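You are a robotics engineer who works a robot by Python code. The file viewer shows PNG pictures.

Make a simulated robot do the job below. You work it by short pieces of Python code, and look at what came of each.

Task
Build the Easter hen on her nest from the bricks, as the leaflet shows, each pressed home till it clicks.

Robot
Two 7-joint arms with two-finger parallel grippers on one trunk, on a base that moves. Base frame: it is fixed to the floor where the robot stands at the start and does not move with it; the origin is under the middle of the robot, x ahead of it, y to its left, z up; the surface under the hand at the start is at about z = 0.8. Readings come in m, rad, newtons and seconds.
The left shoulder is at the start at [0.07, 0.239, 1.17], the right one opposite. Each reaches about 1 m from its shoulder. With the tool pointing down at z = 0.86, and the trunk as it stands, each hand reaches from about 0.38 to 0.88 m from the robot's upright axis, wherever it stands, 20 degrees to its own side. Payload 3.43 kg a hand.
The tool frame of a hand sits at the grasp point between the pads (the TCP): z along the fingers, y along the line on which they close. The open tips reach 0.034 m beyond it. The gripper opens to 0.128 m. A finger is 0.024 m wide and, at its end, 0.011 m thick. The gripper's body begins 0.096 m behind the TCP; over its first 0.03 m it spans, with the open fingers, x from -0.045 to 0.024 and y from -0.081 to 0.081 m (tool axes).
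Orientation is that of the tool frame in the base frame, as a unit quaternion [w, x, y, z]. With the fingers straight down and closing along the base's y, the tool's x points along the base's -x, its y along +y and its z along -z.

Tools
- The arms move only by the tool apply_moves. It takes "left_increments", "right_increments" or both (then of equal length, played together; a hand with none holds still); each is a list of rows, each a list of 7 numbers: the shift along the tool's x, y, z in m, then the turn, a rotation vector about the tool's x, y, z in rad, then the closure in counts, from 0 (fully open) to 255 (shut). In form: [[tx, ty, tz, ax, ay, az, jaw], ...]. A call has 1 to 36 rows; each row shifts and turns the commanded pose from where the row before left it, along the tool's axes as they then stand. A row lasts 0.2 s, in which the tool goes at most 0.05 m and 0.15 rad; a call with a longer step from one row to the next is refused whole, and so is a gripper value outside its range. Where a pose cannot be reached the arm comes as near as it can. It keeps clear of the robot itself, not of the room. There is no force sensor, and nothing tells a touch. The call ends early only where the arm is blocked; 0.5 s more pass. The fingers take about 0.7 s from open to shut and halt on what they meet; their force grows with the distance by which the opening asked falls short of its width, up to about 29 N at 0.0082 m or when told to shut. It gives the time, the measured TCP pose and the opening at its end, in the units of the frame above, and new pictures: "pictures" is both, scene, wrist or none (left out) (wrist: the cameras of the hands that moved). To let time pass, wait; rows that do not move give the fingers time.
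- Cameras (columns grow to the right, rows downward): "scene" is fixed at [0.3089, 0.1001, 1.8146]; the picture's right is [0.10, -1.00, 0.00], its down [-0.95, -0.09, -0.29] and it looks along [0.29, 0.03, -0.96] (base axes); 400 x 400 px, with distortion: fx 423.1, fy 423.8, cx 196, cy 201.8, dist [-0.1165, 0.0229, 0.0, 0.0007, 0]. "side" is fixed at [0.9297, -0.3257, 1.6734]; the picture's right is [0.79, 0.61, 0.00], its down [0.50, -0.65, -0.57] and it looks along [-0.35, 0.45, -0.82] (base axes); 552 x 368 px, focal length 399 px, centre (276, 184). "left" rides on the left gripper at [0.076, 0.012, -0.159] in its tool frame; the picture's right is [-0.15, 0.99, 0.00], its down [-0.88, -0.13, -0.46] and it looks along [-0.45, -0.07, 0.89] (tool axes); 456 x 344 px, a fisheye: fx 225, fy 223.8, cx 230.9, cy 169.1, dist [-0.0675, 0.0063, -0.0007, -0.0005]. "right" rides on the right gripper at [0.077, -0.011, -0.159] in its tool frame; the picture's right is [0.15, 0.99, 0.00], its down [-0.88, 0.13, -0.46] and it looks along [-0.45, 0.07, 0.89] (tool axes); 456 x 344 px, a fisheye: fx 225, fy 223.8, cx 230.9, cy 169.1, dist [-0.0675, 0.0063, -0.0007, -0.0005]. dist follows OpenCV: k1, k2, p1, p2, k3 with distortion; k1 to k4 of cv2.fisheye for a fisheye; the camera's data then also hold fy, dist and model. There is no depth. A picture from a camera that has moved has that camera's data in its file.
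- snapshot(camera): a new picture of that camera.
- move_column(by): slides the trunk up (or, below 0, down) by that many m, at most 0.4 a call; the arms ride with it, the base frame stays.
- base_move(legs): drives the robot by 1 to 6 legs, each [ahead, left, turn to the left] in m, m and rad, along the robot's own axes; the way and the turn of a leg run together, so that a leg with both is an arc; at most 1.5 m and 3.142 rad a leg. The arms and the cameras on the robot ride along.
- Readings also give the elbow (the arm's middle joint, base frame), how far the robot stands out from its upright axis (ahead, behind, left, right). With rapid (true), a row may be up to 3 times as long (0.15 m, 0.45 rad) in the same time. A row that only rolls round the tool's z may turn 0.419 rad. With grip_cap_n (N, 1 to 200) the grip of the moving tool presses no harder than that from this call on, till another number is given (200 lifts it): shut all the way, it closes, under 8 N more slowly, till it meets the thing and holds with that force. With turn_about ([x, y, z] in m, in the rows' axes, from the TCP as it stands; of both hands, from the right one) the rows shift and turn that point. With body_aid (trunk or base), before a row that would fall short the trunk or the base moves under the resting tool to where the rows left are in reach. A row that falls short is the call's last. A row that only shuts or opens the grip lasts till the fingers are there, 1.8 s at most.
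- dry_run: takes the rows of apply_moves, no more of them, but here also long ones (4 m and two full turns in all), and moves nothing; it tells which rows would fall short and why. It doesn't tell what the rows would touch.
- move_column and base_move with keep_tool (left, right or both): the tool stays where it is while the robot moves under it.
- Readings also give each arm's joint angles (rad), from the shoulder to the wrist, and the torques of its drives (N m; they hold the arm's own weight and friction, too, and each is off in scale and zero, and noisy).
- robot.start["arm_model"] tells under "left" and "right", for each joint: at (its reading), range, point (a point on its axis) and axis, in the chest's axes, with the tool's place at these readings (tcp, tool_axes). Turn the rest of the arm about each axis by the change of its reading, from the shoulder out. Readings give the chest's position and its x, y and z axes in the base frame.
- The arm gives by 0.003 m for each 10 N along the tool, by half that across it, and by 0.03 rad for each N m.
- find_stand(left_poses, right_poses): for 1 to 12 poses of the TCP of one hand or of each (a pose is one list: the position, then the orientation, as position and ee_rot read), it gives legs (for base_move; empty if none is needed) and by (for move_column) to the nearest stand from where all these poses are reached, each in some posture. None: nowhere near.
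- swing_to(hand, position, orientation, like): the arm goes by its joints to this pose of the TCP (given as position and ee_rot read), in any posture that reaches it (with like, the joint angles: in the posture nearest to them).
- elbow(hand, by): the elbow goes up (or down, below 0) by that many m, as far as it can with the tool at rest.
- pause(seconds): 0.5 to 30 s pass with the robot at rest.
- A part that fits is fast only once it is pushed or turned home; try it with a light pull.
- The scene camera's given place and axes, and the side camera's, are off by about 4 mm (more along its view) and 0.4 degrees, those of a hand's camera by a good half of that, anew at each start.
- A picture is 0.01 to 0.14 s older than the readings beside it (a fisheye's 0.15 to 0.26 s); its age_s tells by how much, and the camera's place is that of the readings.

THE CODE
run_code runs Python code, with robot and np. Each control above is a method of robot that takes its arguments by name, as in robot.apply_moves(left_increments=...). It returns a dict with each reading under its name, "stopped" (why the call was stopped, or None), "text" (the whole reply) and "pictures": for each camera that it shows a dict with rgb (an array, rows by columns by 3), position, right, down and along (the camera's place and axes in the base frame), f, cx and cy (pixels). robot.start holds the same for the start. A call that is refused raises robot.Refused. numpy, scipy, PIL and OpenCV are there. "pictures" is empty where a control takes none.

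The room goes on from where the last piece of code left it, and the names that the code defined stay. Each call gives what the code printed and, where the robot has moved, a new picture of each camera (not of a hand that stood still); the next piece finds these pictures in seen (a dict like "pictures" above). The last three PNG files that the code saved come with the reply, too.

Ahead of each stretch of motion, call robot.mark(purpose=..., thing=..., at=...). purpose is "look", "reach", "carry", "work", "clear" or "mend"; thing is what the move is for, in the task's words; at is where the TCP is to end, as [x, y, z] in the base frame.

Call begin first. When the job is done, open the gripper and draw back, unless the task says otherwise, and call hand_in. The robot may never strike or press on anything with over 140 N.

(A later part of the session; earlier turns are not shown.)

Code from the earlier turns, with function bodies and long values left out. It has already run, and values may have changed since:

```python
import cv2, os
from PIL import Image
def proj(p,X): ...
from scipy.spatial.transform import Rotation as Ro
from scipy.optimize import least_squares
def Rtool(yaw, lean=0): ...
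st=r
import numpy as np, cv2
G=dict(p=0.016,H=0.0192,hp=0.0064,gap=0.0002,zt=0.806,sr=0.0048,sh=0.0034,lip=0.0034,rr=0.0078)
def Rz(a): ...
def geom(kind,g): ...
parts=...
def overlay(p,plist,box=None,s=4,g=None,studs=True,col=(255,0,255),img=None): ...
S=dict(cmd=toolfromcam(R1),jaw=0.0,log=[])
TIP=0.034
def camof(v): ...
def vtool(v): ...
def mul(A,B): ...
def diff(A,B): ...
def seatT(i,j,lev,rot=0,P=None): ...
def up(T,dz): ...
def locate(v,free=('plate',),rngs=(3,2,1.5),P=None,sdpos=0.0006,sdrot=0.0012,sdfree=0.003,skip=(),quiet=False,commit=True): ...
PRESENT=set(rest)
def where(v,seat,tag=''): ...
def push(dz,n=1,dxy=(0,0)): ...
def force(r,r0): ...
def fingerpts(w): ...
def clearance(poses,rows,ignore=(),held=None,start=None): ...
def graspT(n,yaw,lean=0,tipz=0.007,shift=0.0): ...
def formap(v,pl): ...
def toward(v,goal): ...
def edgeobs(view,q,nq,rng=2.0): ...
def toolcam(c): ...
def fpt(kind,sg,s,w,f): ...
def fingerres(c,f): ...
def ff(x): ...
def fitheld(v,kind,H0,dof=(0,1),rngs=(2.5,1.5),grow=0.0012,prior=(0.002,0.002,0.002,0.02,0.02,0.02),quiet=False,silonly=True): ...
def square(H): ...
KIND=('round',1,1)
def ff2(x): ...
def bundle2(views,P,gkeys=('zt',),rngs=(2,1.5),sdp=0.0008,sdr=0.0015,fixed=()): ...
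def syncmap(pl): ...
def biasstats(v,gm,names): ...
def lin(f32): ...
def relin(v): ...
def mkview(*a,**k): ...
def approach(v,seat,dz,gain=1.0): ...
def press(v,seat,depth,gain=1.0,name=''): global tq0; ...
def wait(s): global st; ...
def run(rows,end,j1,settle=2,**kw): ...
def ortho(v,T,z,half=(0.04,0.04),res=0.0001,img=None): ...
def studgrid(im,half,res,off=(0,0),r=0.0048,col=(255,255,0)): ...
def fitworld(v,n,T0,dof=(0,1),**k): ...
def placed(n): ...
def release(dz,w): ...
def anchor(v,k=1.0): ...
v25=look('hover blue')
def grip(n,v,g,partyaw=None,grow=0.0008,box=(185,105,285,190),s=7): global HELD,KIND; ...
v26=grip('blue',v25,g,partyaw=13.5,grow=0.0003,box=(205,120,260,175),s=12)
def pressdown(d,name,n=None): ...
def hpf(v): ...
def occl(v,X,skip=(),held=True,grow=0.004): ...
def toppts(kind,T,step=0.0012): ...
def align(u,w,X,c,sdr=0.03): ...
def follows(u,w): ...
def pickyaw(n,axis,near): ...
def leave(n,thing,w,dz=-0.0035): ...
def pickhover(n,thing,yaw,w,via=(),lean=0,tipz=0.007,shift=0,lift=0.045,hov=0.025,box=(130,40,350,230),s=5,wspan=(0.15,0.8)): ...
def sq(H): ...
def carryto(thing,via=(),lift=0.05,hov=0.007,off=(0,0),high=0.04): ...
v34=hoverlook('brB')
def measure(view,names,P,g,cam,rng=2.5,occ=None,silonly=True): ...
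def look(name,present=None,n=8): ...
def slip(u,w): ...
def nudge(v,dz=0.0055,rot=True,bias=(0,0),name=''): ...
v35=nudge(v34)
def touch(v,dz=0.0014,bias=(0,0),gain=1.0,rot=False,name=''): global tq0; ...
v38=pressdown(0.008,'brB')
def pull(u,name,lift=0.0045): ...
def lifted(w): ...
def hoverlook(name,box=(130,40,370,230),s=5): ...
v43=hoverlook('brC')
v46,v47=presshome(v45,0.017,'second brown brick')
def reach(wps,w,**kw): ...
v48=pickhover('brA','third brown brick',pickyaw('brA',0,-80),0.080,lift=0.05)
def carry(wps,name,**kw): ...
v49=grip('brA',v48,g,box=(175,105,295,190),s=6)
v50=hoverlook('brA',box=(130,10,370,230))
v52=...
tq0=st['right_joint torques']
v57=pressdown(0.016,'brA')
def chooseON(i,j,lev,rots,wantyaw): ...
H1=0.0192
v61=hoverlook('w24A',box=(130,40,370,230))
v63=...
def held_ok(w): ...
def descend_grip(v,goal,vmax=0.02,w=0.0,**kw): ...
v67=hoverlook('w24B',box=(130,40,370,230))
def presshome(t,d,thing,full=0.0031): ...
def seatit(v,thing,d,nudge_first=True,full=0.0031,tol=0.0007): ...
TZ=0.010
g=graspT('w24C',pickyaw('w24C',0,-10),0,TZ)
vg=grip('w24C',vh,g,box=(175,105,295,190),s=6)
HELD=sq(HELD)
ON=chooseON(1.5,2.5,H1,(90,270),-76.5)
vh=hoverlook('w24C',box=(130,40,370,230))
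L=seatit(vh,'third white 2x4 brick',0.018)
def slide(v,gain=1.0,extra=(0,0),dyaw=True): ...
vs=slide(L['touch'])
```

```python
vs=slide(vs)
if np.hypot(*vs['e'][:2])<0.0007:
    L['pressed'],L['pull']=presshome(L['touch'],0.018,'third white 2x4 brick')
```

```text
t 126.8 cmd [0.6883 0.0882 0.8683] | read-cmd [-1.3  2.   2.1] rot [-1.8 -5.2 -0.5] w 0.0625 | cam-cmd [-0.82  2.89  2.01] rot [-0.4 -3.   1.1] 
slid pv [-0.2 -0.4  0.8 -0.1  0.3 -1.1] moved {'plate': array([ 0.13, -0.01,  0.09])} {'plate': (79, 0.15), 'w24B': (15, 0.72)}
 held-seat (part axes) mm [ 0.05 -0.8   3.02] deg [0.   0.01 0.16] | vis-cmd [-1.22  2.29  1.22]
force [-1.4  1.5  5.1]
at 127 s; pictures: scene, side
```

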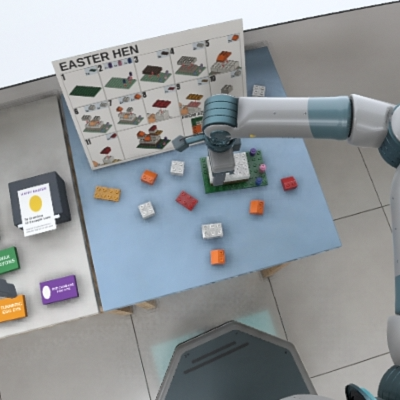

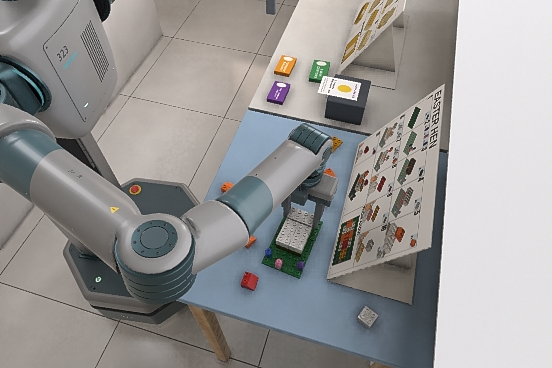

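```python
def holes(v,T,z,pts,half=0.0055,res=0.00025):
    """offset of each stud's pattern (centre of symmetry) from its nominal place, in the plane z over T"""
    out=[]; f=np.log(v['f32'].mean(2)+10).astype(np.float32)
    xs=np.arange(-half,half+1e-9,res); X,Y=np.meshgrid(xs,xs)
    for p in pts:
        W=np.c_[X.ravel()+p[0],Y.ravel()+p[1],np.full(X.size,z)]@T[1].T+T[0]; q=proj(camof(v),W).reshape(*X.shape,2).astype(np.float32)
        im=cv2.remap(f,q[...,0],q[...,1],cv2.INTER_CUBIC); out.append(im)
    return np.array(out)
T=seatT(1.5,2.5,H1); rows=[-0.024,-0.008,0.008,0.024]; ims=[]
for x,z in ((-0.008,0.0036),(0.008,0.0036),(0.024,0),(0.040,0),(0.056,0)):
    a=holes(vs,T,0.0192+0.0035+z,[(x,y) for y in rows],half=0.008).mean(0); a=cv2.resize(((a-a.min())/(a.max()-a.min())*255).astype(np.uint8),None,fx=4,fy=4,interpolation=cv2.INTER_CUBIC); a=cv2.cvtColor(a,cv2.COLOR_GRAY2RGB)
    for r_ in (48*1.6,28*1.6): cv2.circle(a,(130,130),int(r_),(255,0,0),1,cv2.LINE_AA)
    ims.append(a)
Image.fromarray(np.hstack(ims)).save('a.png')
Image.fromarray(overlay(camof(vs),[dict(kind=KIND,T=mul(vtool(vs),HELD))],(180,95,295,235),8,studs=False)).save('b.png')
```

```text
at 127 s; pictures: a.png, b.png
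```

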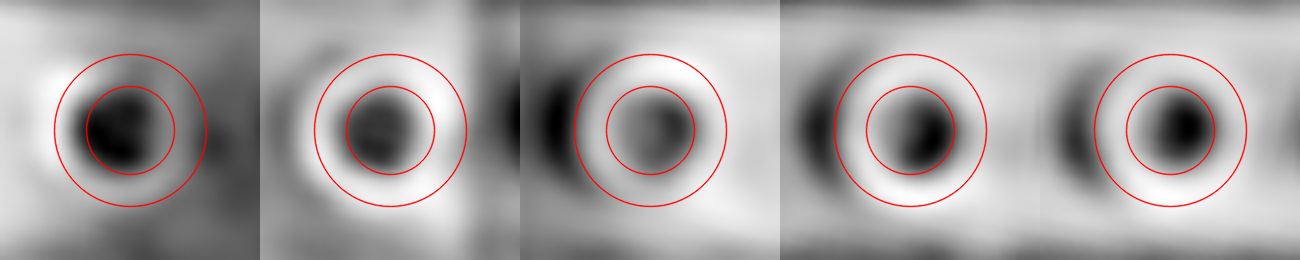

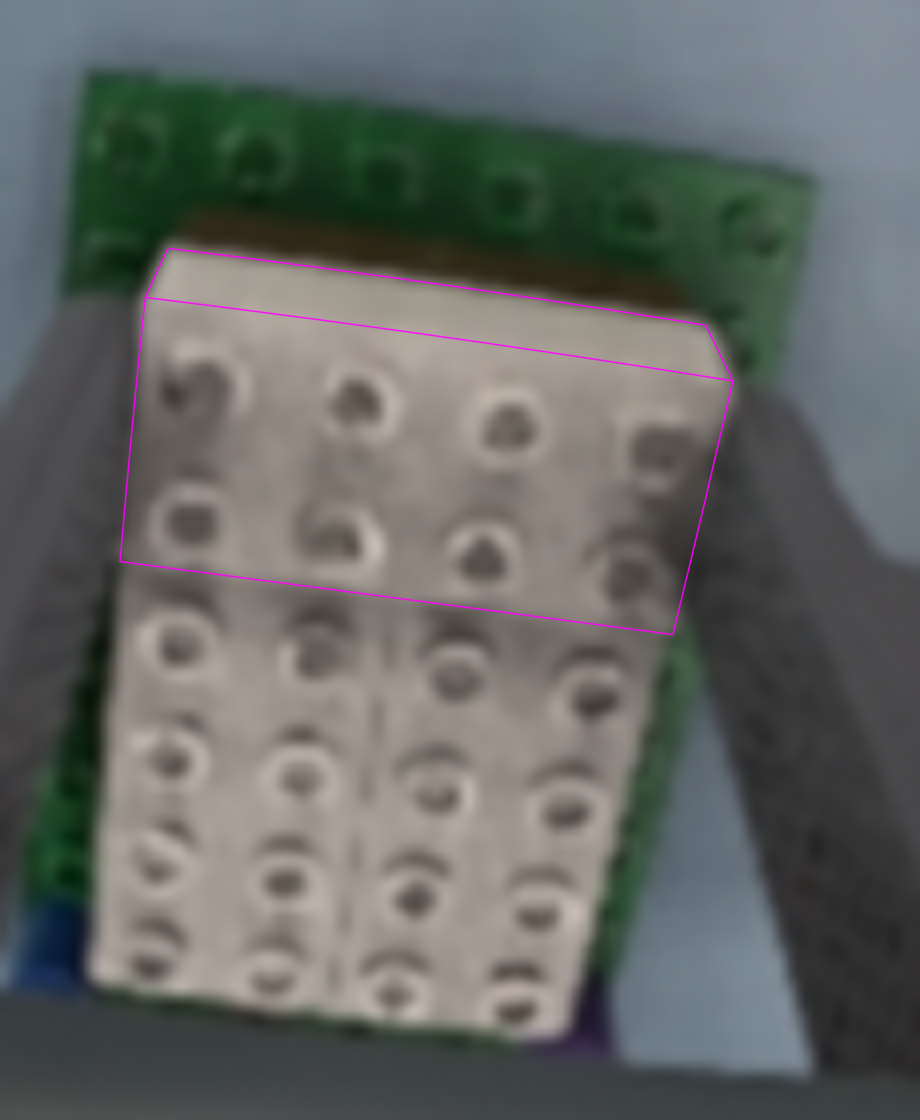

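```python
vs=slide(vs,extra=(0,0.0002),dyaw=False)
if np.hypot(*vs['e'][:2])<0.0006:
    L['pressed'],L['pull']=presshome(L['touch'],0.018,'third white 2x4 brick')
```

```text
t 127.7 cmd [0.6886 0.0873 0.8683] | read-cmd [0.9 2.5 1.5] rot [-2.2 -2.4 -0.5] w 0.0625 | cam-cmd [-0.87  2.25  1.54] rot [-2.3  0.4  0.8] 
slid pv [-0.2  0.1  1.3 -0.5  0.8 -0.3] moved {'plate': array([ 1.4 , -0.18,  0.08])} {'plate': (77, 0.13), 'brC': (8, 0.51), 'w24B': (16, 0.93)}
 held-seat (part axes) mm [0.09 0.67 2.25] deg [ 0.03 -0.13  0.04] | vis-cmd [0.24 1.67 0.45]
force [0.1 2.2 2.8]
at 128 s; pictures: scene, side
```

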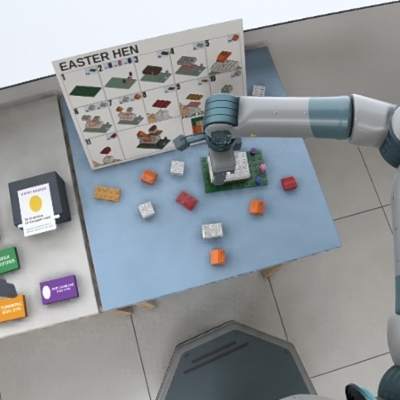

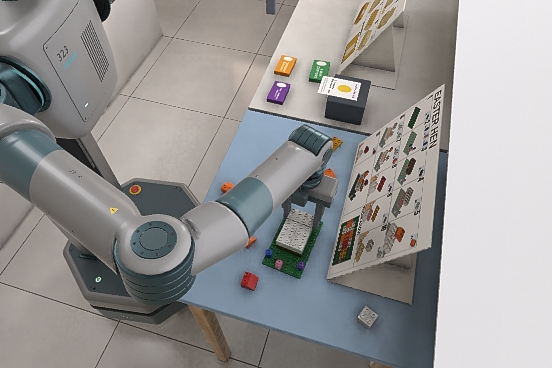

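```python
L['pressed'],L['pull']=presshome(vs,0.018,'third white 2x4 brick',full=0.003)
```

```text
t 129.0 cmd [0.6886 0.0873 0.8503] | read-cmd [ 0.3  1.3 15.2] rot [-1.5 -8.   2.3] w 0.0625 | cam-cmd [-1.02  1.66 15.99] rot [-3.9 -7.4 -0.4] 
pressed third white 2x4 brick pv [ 0.4 -0.5  0.7  0.1  0.  -0. ] moved {'plate': array([-0.29, -0.05, -0.07])} {'plate': (76, 0.14), 'brC': (3, 0.66), 'w24B': (16, 0.54)}
 held-seat (part axes) mm [-0.16  0.59 -1.4 ] deg [0.12 0.2  0.12] | vis-cmd [-0.03  1.77 14.8 ]
pressed third white 2x4 brick vs table [-0.15  0.59 -1.38] vs model [-0.27  0.41 -1.  ]
force [-1.6 -4.7 35.4]
  model moved in the picture by mm [-0.02 -0.12  3.35] mrad [12.7  2.1  3.8] 2613
  table moved in the picture by mm [-0.02 -0.11  3.64] mrad [1.2 5.7 0.4] 3900
t 130.5 cmd [0.6886 0.0873 0.8685] | read-cmd [ 0.5  2.2 -0.7] rot [ 0.6 -2.   2.3] w 0.0625 | cam-cmd [-0.62  0.63 -0.17] rot [ 0.2 -2.   0.5] 
force [0.6 2.5 0. ]
  model moved in the picture by mm [-0.   -0.02 -0.07] mrad [-1.  -0.5  0.1] 2485
  table moved in the picture by mm [ 0.43  0.28 -3.27] mrad [-1.  -4.1 -0.8] 3890
at 131 s; pictures: scene, side
```

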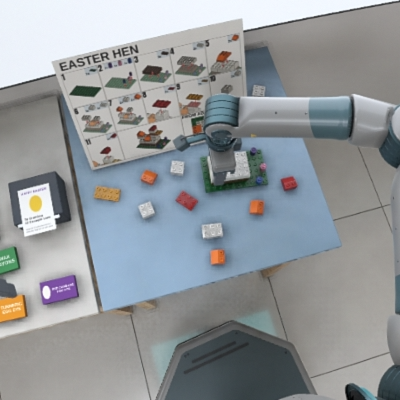

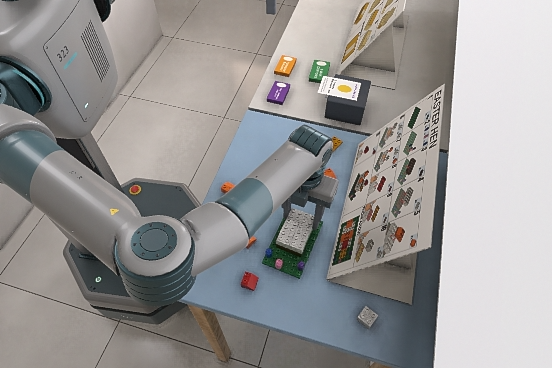

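```python
assert held_ok(L['pull'])
G['sh']=0.0045
views=[v25,v26,v34,v35,v38,v43,v46,v48,v49,v50,v52,v57,v61,v63,v67]
def eggfit(n,vs_):
    obs=[]
    for v in vs_:
        if n not in v['present']: continue
        u=dict(v); PP=locate(u,quiet=True,commit=False,sdfree=0.01,rngs=(4,3,2,1.5),skip=('purple','pink','blue')); cam=camof(u); T=PP[n]['T']
        m=measure(u,[n],PP,G,cam,2.0)
        if len(m)>12: obs.append((cam,T,np.array([e[1:] for e in m])))
    def f(x):
        V=geom(('round',1,1),dict(G,rr=x[3]))[0]; out=[]; V=V.copy(); top=V[:,2]>0.01; V[~top,:2]*=x[4]/x[3]
        for cam,T,A in obs:
            W=(V+x[:3])@T[1].T+T[0]; a,b=A[:,0].astype(int),A[:,1].astype(int); X=W[a]*(1-A[:,2:3])+W[b]*A[:,2:3]; k=top[a]|top[b]
            out.append((((proj(cam,X)-A[:,3:5])*A[:,5:7]).sum(1)*A[:,7])[k]/0.3)
        return np.r_[np.concatenate(out),(x[4]-x[3])/0.0001]
    s=least_squares(f,[0,0,0,0.0078,0.0078],x_scale=1e-3,loss='cauchy'); print(n,len(obs),np.round(s.x*1000,2),np.round(np.sqrt(np.diag(np.linalg.pinv(s.jac.T@s.jac)))*1000,2))
for n in ('purple','blue','pink'): eggfit(n,views)
```

```text
purple 7 [0.24 0.14 0.26 7.52 7.79] [0.13 0.1  0.39 0.12 0.18]
blue 10 [-0.05  0.29 -1.22  7.4   7.73] [0.09 0.14 0.45 0.08 0.13]
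pink 15 [-0.54 -0.23  0.75  7.59  7.58] [0.08 0.13 0.36 0.07 0.08]
at 131 s; pictures: none, as the robot has not moved
```

```python
leave('w24C','third white 2x4 brick',0.076,dz=-lifted(L['pull'])-0.001)
pT=seatT(9,2,0); gp=(pT[0]+[0,0,0.0254+TIP],Rtool(-76.5))
robot.mark(purpose='mend',thing='pink egg stands 0.8 mm proud: press it home',at=[float(a) for a in gp[0]])
s0=S['cmd']; zt_=s0[0][2]+0.035
HOLD=False
r=reach([up(s0,0.035),((gp[0][0],gp[0][1],zt_),gp[1]),up(gp,0.006)],0.0,wspan=(0.35,0.8),blend=0.02)
vp=look('over pink'); locate(vp); print(diff(vtool(vp),gp))
Image.fromarray(overlay(camof(vp),[parts[k] for k in PRESENT],(130,0,370,220),5,studs=False)).save('a.png')
```

```text
t 131.4 cmd [0.6886 0.0873 0.8643] | read-cmd [ 0.6  1.3 -0.6] rot [ 0.6 -2.   2.3] w 0.0767 | cam-cmd [-0.55  0.79  1.2 ] rot [-1.5  0.   1.7] 
6 {'leaflet': 51.7, 'brB': 8.6, 'brC': 8.9, 'w24A': 5.9, 'w24B': 6.4, 'w24C': 5.9, 'blue': 13.7, 'pink': 7.7}
t 133.8 cmd [ 0.7099 -0.029   0.8701] | read-cmd [ 0.9  1.6 -1. ] rot [ 1.6 -1.2 -4.6] w 0.0000 | cam-cmd [-0.56 -0.32 -0.28] rot [ 2.4 -0.2 -3.7] 
over pink pv [ 0.7  0.2  0.3 -0.5  0.3 -1.4] moved {'plate': array([ 1.25, -0.77, -0.03])} {'plate': (160, 0.18), 'w23': (19, 0.6), 'blue': (33, 0.52)}
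(array([1.03, 0.53, 5.22]), array([ 1.4, -0.6, -2.8]))
at 134 s; pictures: scene, right, side, a.png
```

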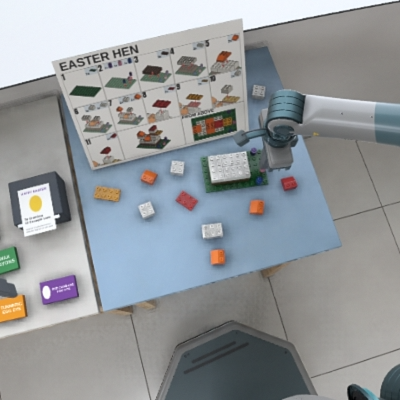

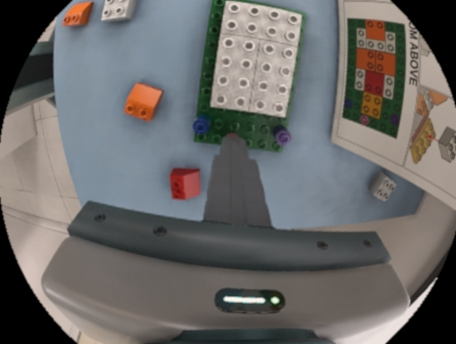

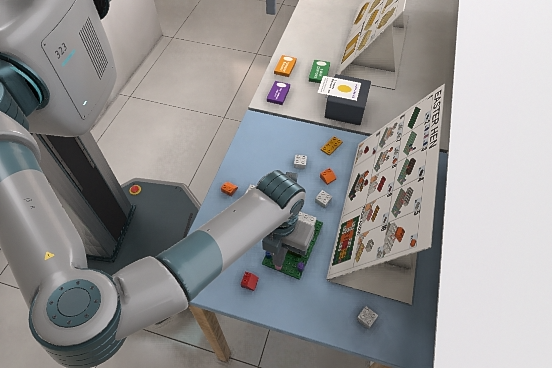

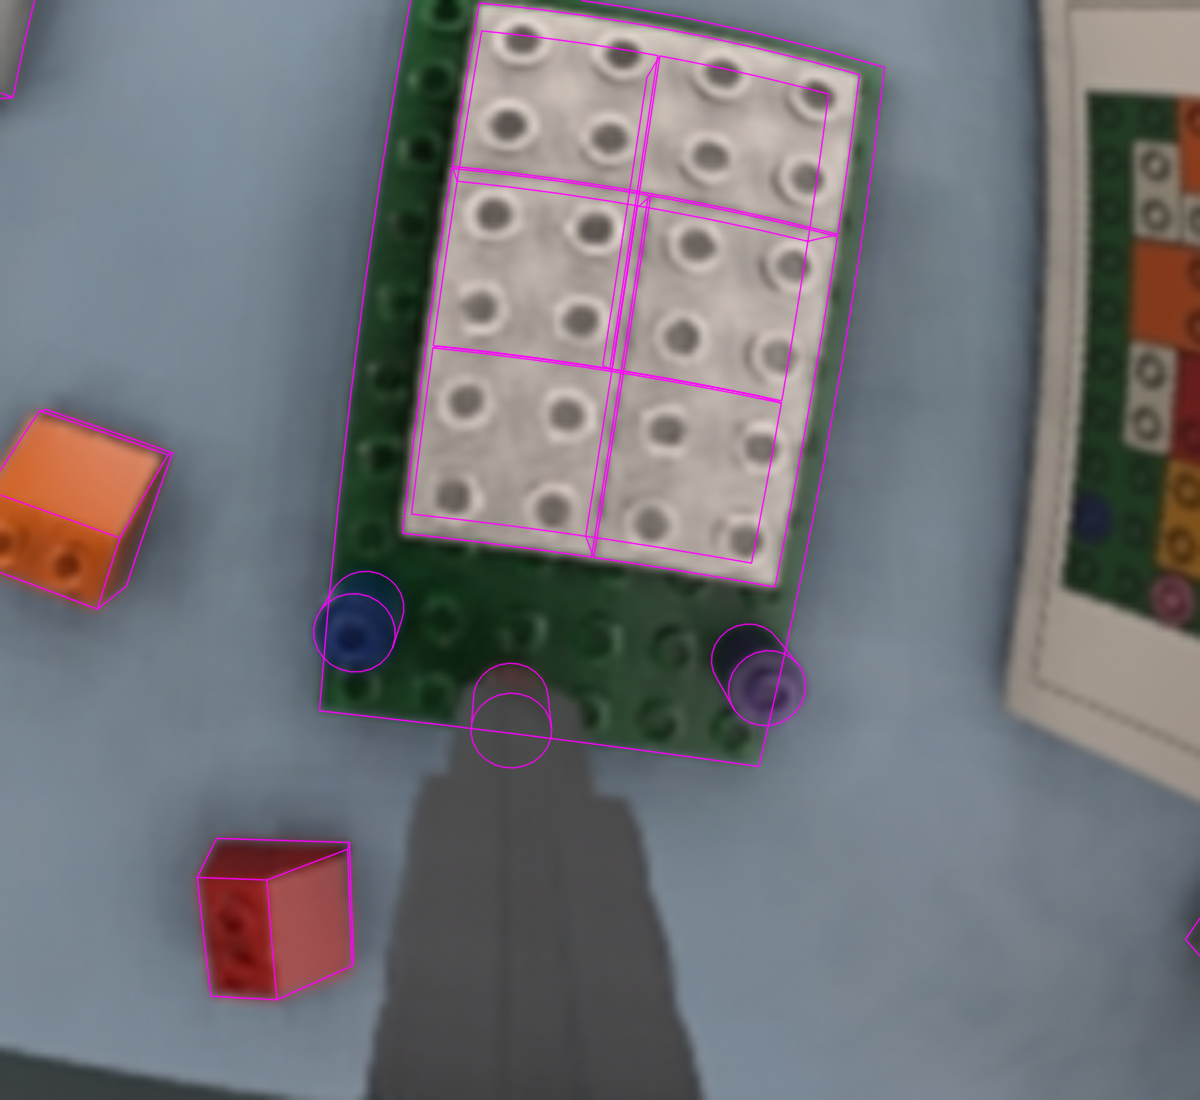

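```python
tq0=st['right_joint torques']; ON=(9,2,0,0)
def tipz(v): return round((vtool(v)[0][2]-TIP-seatT(9,2,0)[0][2])*1000,2)
r=push(-0.006,2); vq=look('touch pink'); locate(vq,quiet=True); print('tip height',tipz(vq),force(r,tq0),diff(vtool(vq),S['cmd'])[0])
r=push(-0.009,2); vr=look('press pink'); locate(vr,quiet=True); print('tip height',tipz(vr),force(r,tq0),diff(vtool(vr),S['cmd'])[0])
_H=HELD; HELD=(np.array([0,0,-0.05]),np.eye(3)); follows(vq,vr); HELD=_H
```

```text
t 134.7 cmd [ 0.7099 -0.029   0.8641] | read-cmd [0.  2.2 0.8] rot [ 1.6 -1.2 -4.6] w 0.0000 | cam-cmd [0.26 0.56 1.6 ] rot [ 1.6 -0.9 -3.6] 
tip height 26.02 [-1.   1.1  3.6] [0.62 2.3  0.62]
t 135.6 cmd [ 0.7099 -0.029   0.8551] | read-cmd [-0.9  0.6  9. ] rot [-1.2 -1.6 -4.6] w 0.0000 | cam-cmd [-1.26  0.86  9.07] rot [-0.2 -2.2 -3.9] 
tip height 24.9 [-6.  -5.3 21.2] [-0.24  1.84  8.5 ]
  model moved in the picture by mm [0.99 0.66 1.14] mrad [ 2.3 -3.5  0.4] 7901
  table moved in the picture by mm [0.78 0.58 1.2 ] mrad [1.2 1.8 0.2] 2322
at 136 s; pictures: scene, right, side
```

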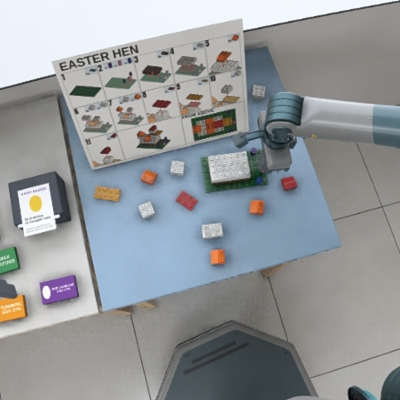

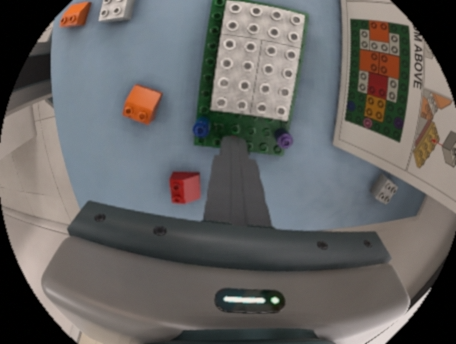

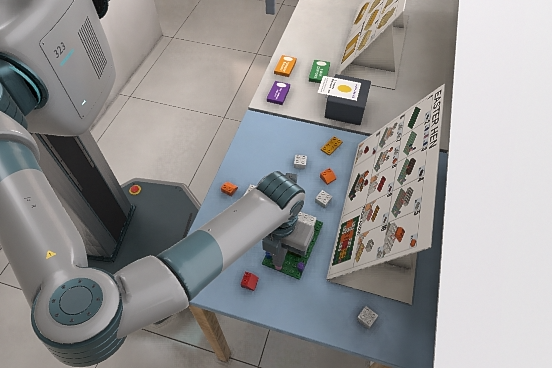

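```python
HOLD=True
robot.mark(purpose='clear',thing='pink egg (round brick)',at=[float(a) for a in S['cmd'][0]+[0,0,0.025]])
S['cmd']=(S['cmd'][0]+[0.0003,0.001,0],S['cmd'][1])
def pickhover(n,thing,yaw,w,via=(),lean=0,tipz=0.01,shift=0,lift=0.045,hov=0.025,box=(130,40,350,230),s=5,wspan=(0.15,0.8),dzstart=0):
    g=graspT(n,yaw,lean,tipz,shift); robot.mark(purpose='reach',thing=thing,at=[float(a) for a in g[0]])
    r=reach([up(S['cmd'],lift),*via,up(g,hov+0.025),up(g,hov)],w,wspan=wspan,blend=0.025)
    u=look('hover '+n); locate(u,free=(n,'plate')); print('vis-cmd',*diff(vtool(u),S['cmd']))
    Image.fromarray(overlay(camof(u),[parts[k] for k in PRESENT],box,s,studs=False)).save('a.png'); return u
vh=pickhover('orA','first orange slope (far wing)',pickyaw('orA',1,-90),0.048,tipz=TZ,lift=0.035,wspan=(0.25,0.85))
```

```text
5 {'w24B': 11.8, 'orA': 11.3, 'blue': 11.5, 'pink': -0.1}
t 137.3 cmd [ 0.6091 -0.0207  0.8673] | read-cmd [-1.1 -0.3 -2.4] rot [ 2.9  2.8 -0.8] w 0.0476 | cam-cmd [-1.85 -0.99 -1.73] rot [ 2.7  2.2 -2.1] 
hover orA pv [ 1.3  0.1 -0.5  0.   1.7 -0.6] moved {'orA': array([-0.25, -0.64, -0.22]), 'plate': array([-0.18, -0.45, -0.17])} {'plate': (131, 0.2), 'w22C': (40, 0.69), 'orA': (57, 0.17)}
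vis-cmd [ 0.11 -0.4  -1.6 ] [ 2.9  1.3 -0.1]
at 137 s; pictures: scene, right, side, a.png
```

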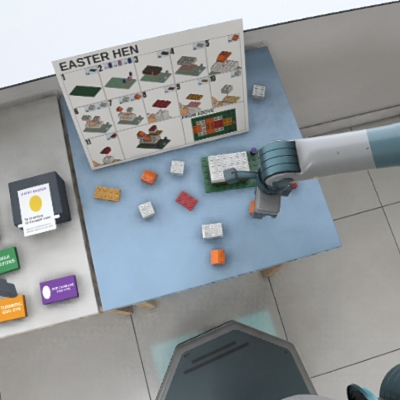

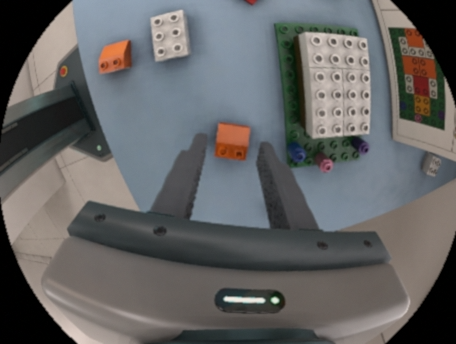

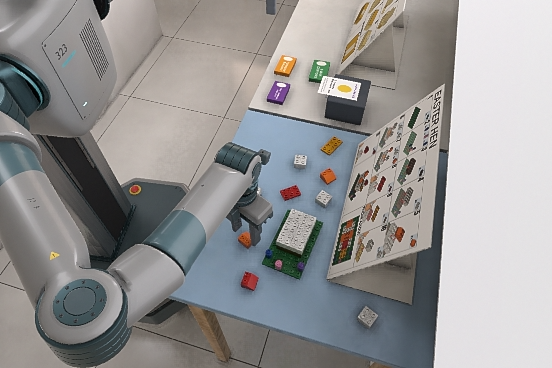

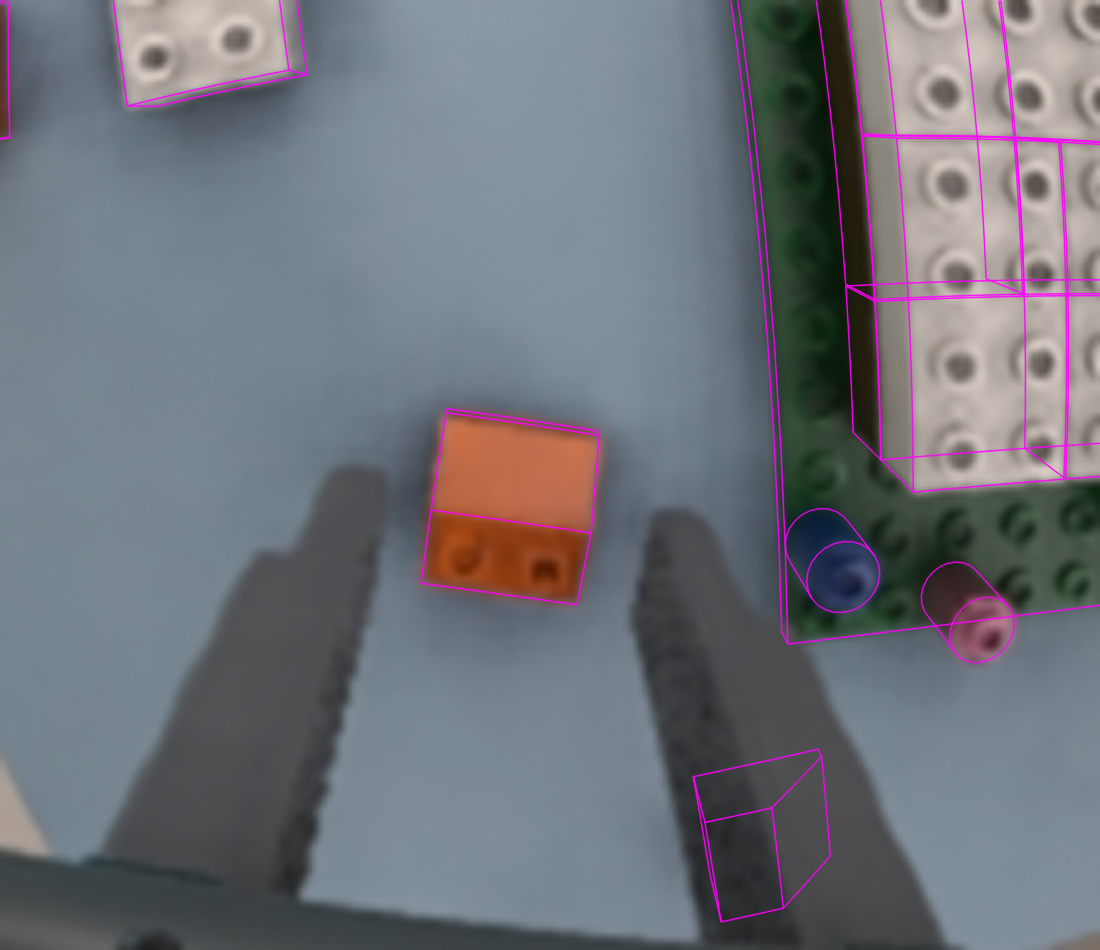

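```python
H2=2*H1
g=graspT('orA',pickyaw('orA',1,-90),0,TZ)
vg=grip('orA',vh,g,box=(195,110,275,185),s=9); os.replace('a.png','b.png')
assert 0.028<st['right_width']<0.033
HELD=sq(HELD); ON=(3.5,3.5,H2,90)
r=carryto('first orange slope (far wing)',high=0.025,lift=0.07,hov=0.008)
vh=hoverlook('orA',box=(130,40,370,230))
```

```text
descent {'table': 10.0, 'orA': 7.9}
t 138.8 cmd [ 0.6087 -0.021   0.8439] | read-cmd [-0.3 -0.1 -0.9] rot [4.4 5.5 2.9] w 0.0303 | cam-cmd [ 1.19 -0.17 -0.33] rot [4.4 3.2 2.5] 
grip orA pv [ 0.3 -0.4  0.3  0.6  0.3  1. ] moved {} {'w22C': (33, 0.52)}
tool-goal [0.64 0.54 0.43] [2.1 2.5 2.1]
expected in tool [-0.65 -0.51 44.43]
held fit 31 res 0.15 shift mm [0.2  0.16 0.  ] deg [0.   0.   0.18] in tool [-0.45 -0.16 44.43]
[0.7131466  0.06076952 0.88753771] [-1.6602e+02  1.2000e-01  0.0000e+00]
13 {'table': 9.4, 'w24A': 3.5, 'w24B': 3.5, 'w24C': 3.5}
t 142.1 cmd [0.7131 0.0608 0.8955] | read-cmd [-0.3  0.6  0.6] rot [ 0.5 -6.   4.8] w 0.0303 | cam-cmd [-1.22  1.47 -0.47] rot [ 1.3 -1.9  2.5] 
hover orA pv [ 1.  -0.9  0.6 -0.8  0.4 -0.7] moved {'plate': array([-0.43,  0.4 ,  0.32])} {'plate': (142, 0.13), 'brA': (1, 0.8), 'w22B': (23, 0.55)}
 held-seat (part axes) mm [ 0.65 -0.35  7.17] deg [-0.01 -0.19 -0.07] | vis-cmd [ 0.04  0.26 -0.83]
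at 142 s; pictures: scene, right, side, b.png, a.png
```

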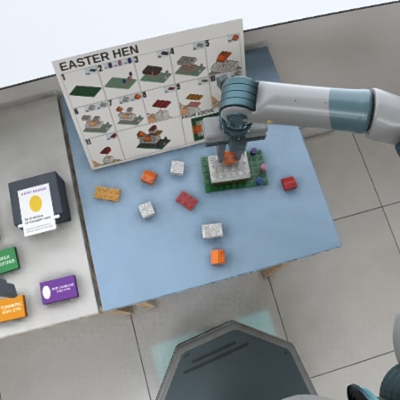

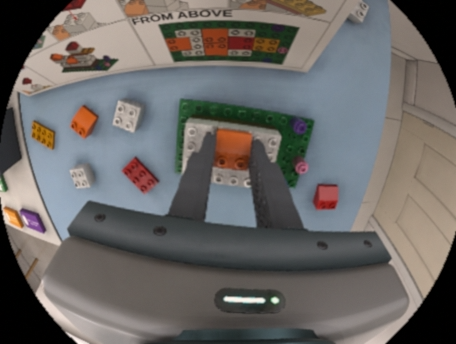

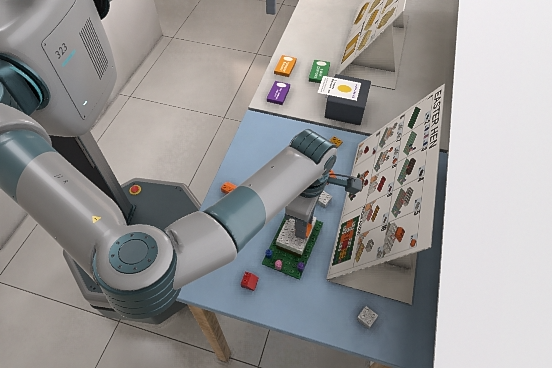

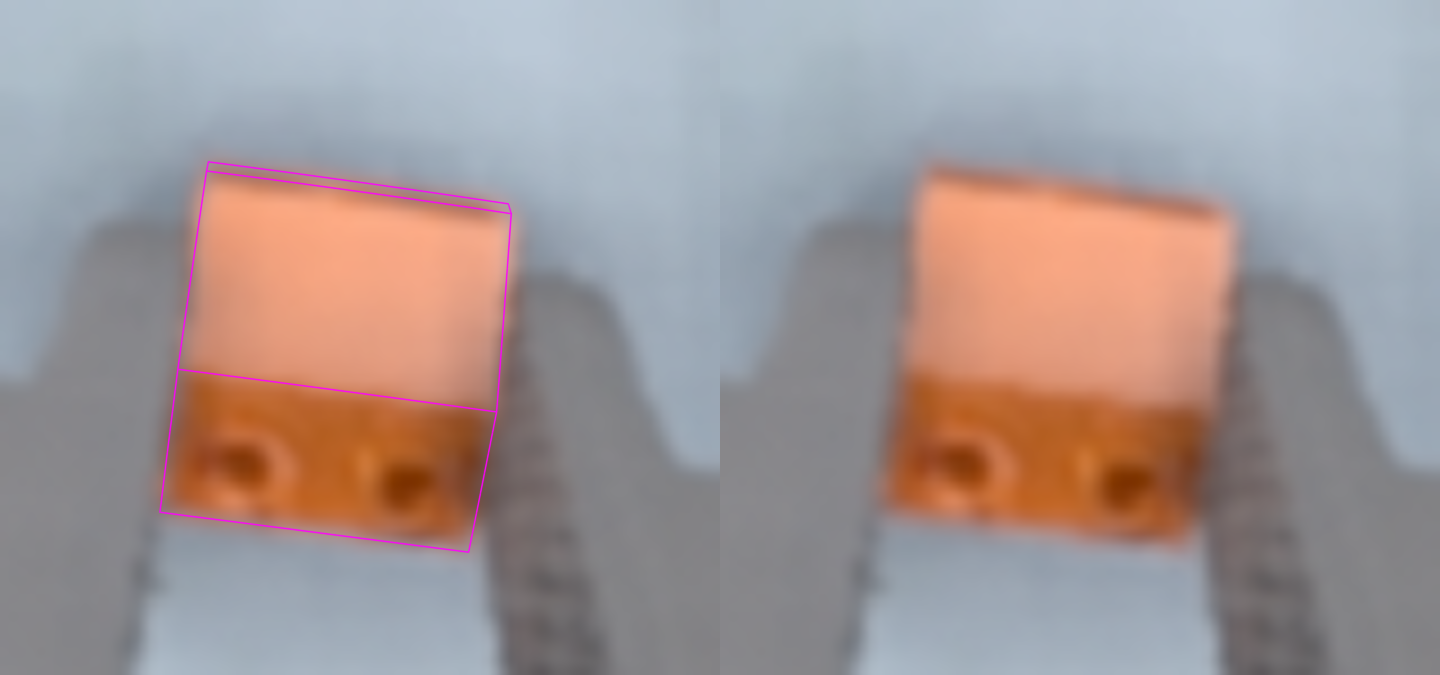

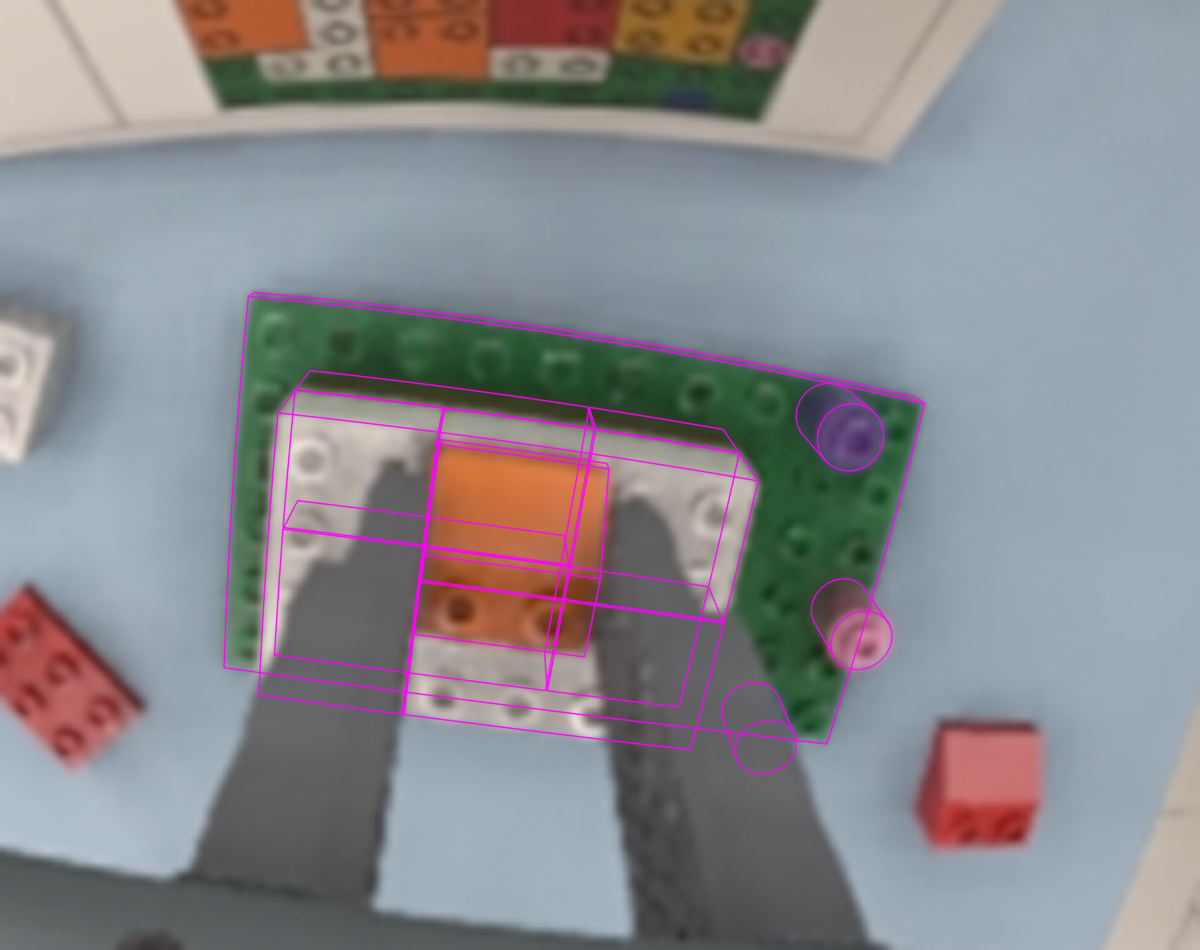

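```python
G['lip']=0.0052
L=seatit(vh,'first orange slope (far wing)',0.013,full=0.003)
```

```text
t 143.3 cmd [0.7126 0.0609 0.8898] | read-cmd [-1.3  1.1  1.5] rot [ 2.5 -5.7  4.8] w 0.0303 | cam-cmd [-1.55  0.17  0.85] rot [ 0.7 -2.9  3.3] 
touch  pv [ 0.5 -1.2 -0.2 -0.9  0.5 -0.1] moved {'plate': array([-0.11,  0.11,  0.02])} {'plate': (144, 0.12), 'brA': (2, 1.0), 'w22B': (28, 0.57)}
 held-seat (part axes) mm [-0.01  0.12  3.14] deg [-0.   -0.22 -0.09] | vis-cmd [-0.27  0.51  0.91]
force [-0.9 -0.2  3.8]
t 144.4 cmd [0.7126 0.0609 0.8768] | read-cmd [-1.   1.3 10.8] rot [ 0.5 -6.   4.8] w 0.0303 | cam-cmd [ 0.71 -0.23 10.13] rot [-0.4 -5.1  3.7] 
pressed first orange slope (far wing) pv [-0.1 -0.1 -0.  -1.5 -0.5 -0.4] moved {'plate': array([-0.01,  0.1 ,  0.03])} {'plate': (142, 0.12), 'brA': (2, 1.21), 'w22B': (19, 0.58)}
 held-seat (part axes) mm [ 0.01  0.18 -0.21] deg [-0.05 -0.22 -0.12] | vis-cmd [-0.29  0.71 10.56]
pressed first orange slope (far wing) vs table [-0.    0.19 -0.2 ] vs model [ 0.39  0.06 -0.07]
force [-1.2 -5.1 21.8]
  model moved in the picture by mm [ 0.08 -0.09  3.44] mrad [2.  1.2 0.6] 4375
  table moved in the picture by mm [-0.01  0.04  3.32] mrad [-0.1 -0.3  0.5] 5089
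t 145.6 cmd [0.7126 0.0609 0.8912] | read-cmd [-1.7  0.5 -0.2] rot [ 0.5 -6.   4.8] w 0.0303 | cam-cmd [-2.17  0.91 -0.22] rot [ 0.4 -2.8  3.4] 
force [-0.7  0.1 -2. ]
  model moved in the picture by mm [ 0.06 -0.    0.04] mrad [ 0.2  1.4 -0.8] 4333
  table moved in the picture by mm [ 1.52  0.18 -2.84] mrad [ 0.4 -0.6 -1.1] 4814
at 146 s; pictures: scene, right, side
```

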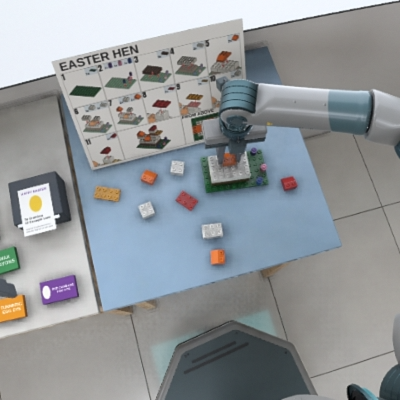

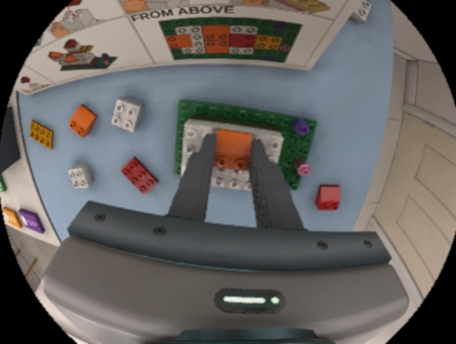

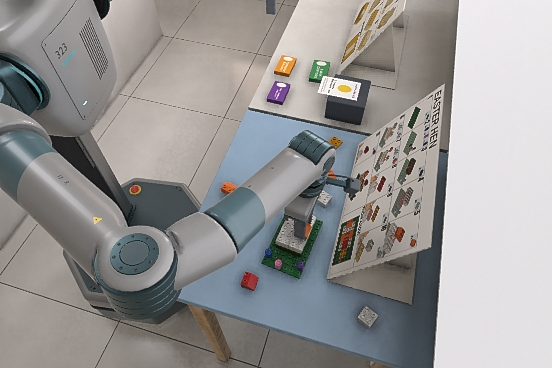

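```python
assert held_ok(L['pull'])
leave('orA','first orange slope (far wing)',0.044,dz=-lifted(L['pull'])-0.001)
vh=pickhover('orB','second orange slope (near wing)',pickyaw('orB',1,-85),0.048,tipz=TZ,lift=0.04,via=[((0.58,0.06,0.915),Rtool(-115))])
```

```text
t 146.2 cmd [0.7126 0.0609 0.8873] | read-cmd [-1.   1.4 -0.2] rot [ 2.2 -3.8 -5.4] w 0.0445 | cam-cmd [-1.64  1.23  1.19] rot [-0.2 -3.9 -5.1] 
13 {'w24A': 13.7, 'w24B': 13.7, 'w24C': 13.7, 'w23': 11.8, 'orA': 5.4, 'orB': 11.3}
t 150.0 cmd [0.4767 0.0643 0.8673] | read-cmd [0.9 2.9 0.1] rot [-0.2  2.8  1.9] w 0.0474 | cam-cmd [0.75 0.94 0.96] rot [-1.6  2.7  0.7] 
hover orB pv [ 0.3 -0.2  1.4 -0.7 -0.4  0.2] moved {'orB': array([-0.11,  0.19,  0.93]), 'plate': array([-1.09, -0.34, -0.01])} {'plate': (90, 0.13), 'brC': (1, 1.26), 'w22B': (45, 0.62), 'orB': (53, 0.17)}
vis-cmd [ 1.17  1.49 -0.79] [-1.6  2.8  1. ]
at 150 s; pictures: scene, right, side, a.png
```

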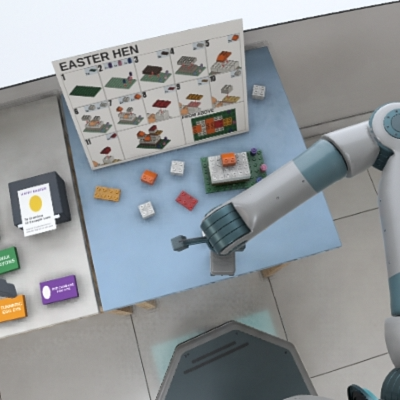

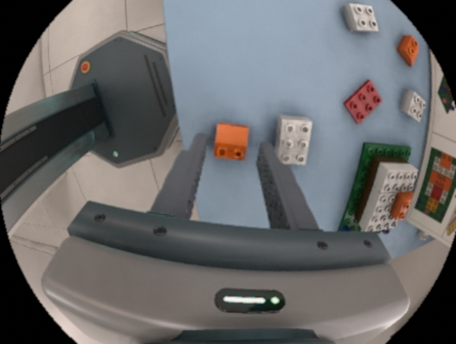

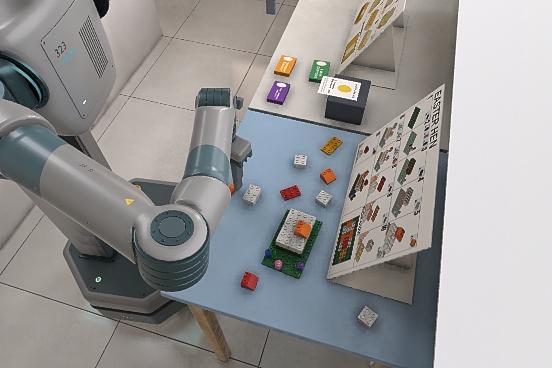

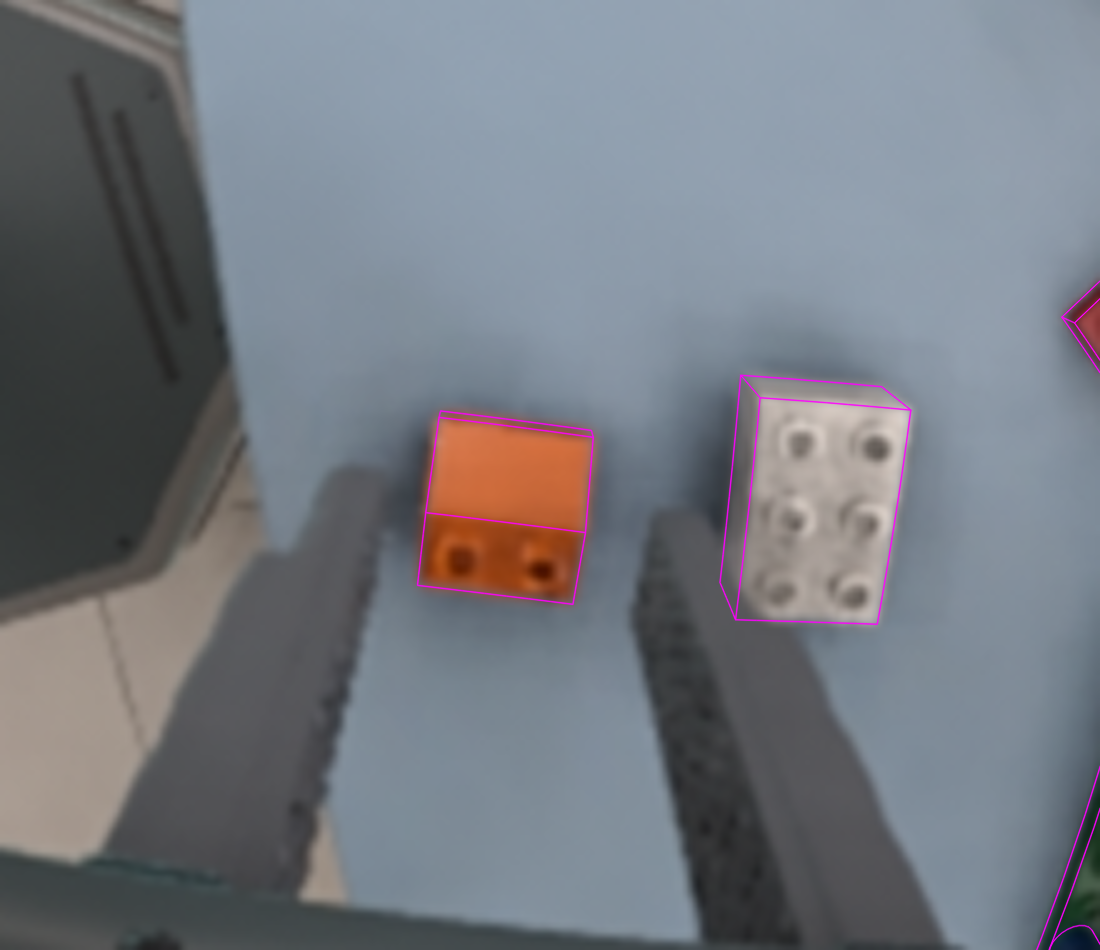

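```python
g=graspT('orB',pickyaw('orB',1,-85),0,TZ)
vg=grip('orB',vh,g,box=(195,110,275,185),s=9); os.replace('a.png','b.png')
assert 0.028<st['right_width']<0.033
HELD=sq(HELD); ON=(3.5,1.5,H2,270)
r=carryto('second orange slope (near wing)',high=0.035,lift=0.07,hov=0.0085,off=(0,-0.007))
vh=hoverlook('orB',box=(130,40,370,230))
```

```text
descent {'table': 10.0, 'w23': 10.5, 'orB': 7.1}
t 151.6 cmd [0.4755 0.063  0.8431] | read-cmd [ 0.4  1.3 -0.9] rot [ 2.9 -1.1 -4.9] w 0.0305 | cam-cmd [0.53 0.38 0.86] rot [ 0.8  1.5 -2.2] 
grip orB pv [ 0.6 -0.7  1.4 -0.6 -0.6 -1.2] moved {} {'brC': (2, 1.19), 'w22B': (29, 0.75), 'w22C': (2, 0.62)}
tool-goal [-0.16 -0.66 -0.77] [ 2.6 -1.8 -3.7]
expected in tool [ 0.53  0.15 43.23]
held fit 29 res 0.14 shift mm [-0.13  0.25  0.  ] deg [0.   0.   0.41] in tool [ 0.4  -0.25 43.23]
[0.68039532 0.05369483 0.88633562] [14.34  0.13  0.  ]
16 {'table': 10.0, 'w24A': 7.4, 'w24B': 4.0, 'w24C': 4.0, 'orA': 7.4}
t 155.3 cmd [0.6736 0.052  0.8948] | read-cmd [-1.3  0.6  0.1] rot [-1.2 -4.5 -3.5] w 0.0305 | cam-cmd [-0.76  0.29 -0.6 ] rot [-0.3 -5.9 -3.3] 
hover orB pv [-0.4 -0.2  0.  -0.2 -1.5  1.6] moved {'plate': array([-0.04, -0.14, -0.04])} {'plate': (131, 0.15), 'orA': (24, 0.53), 'blue': (40, 0.68), 'pink': (38, 0.47)}
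 held-seat (part axes) mm [ 7.7  -0.04  8.13] deg [ 0.14  0.29 -0.27] | vis-cmd [-0.95 -0.21 -0.37]
at 155 s; pictures: scene, right, side, b.png, a.png
```

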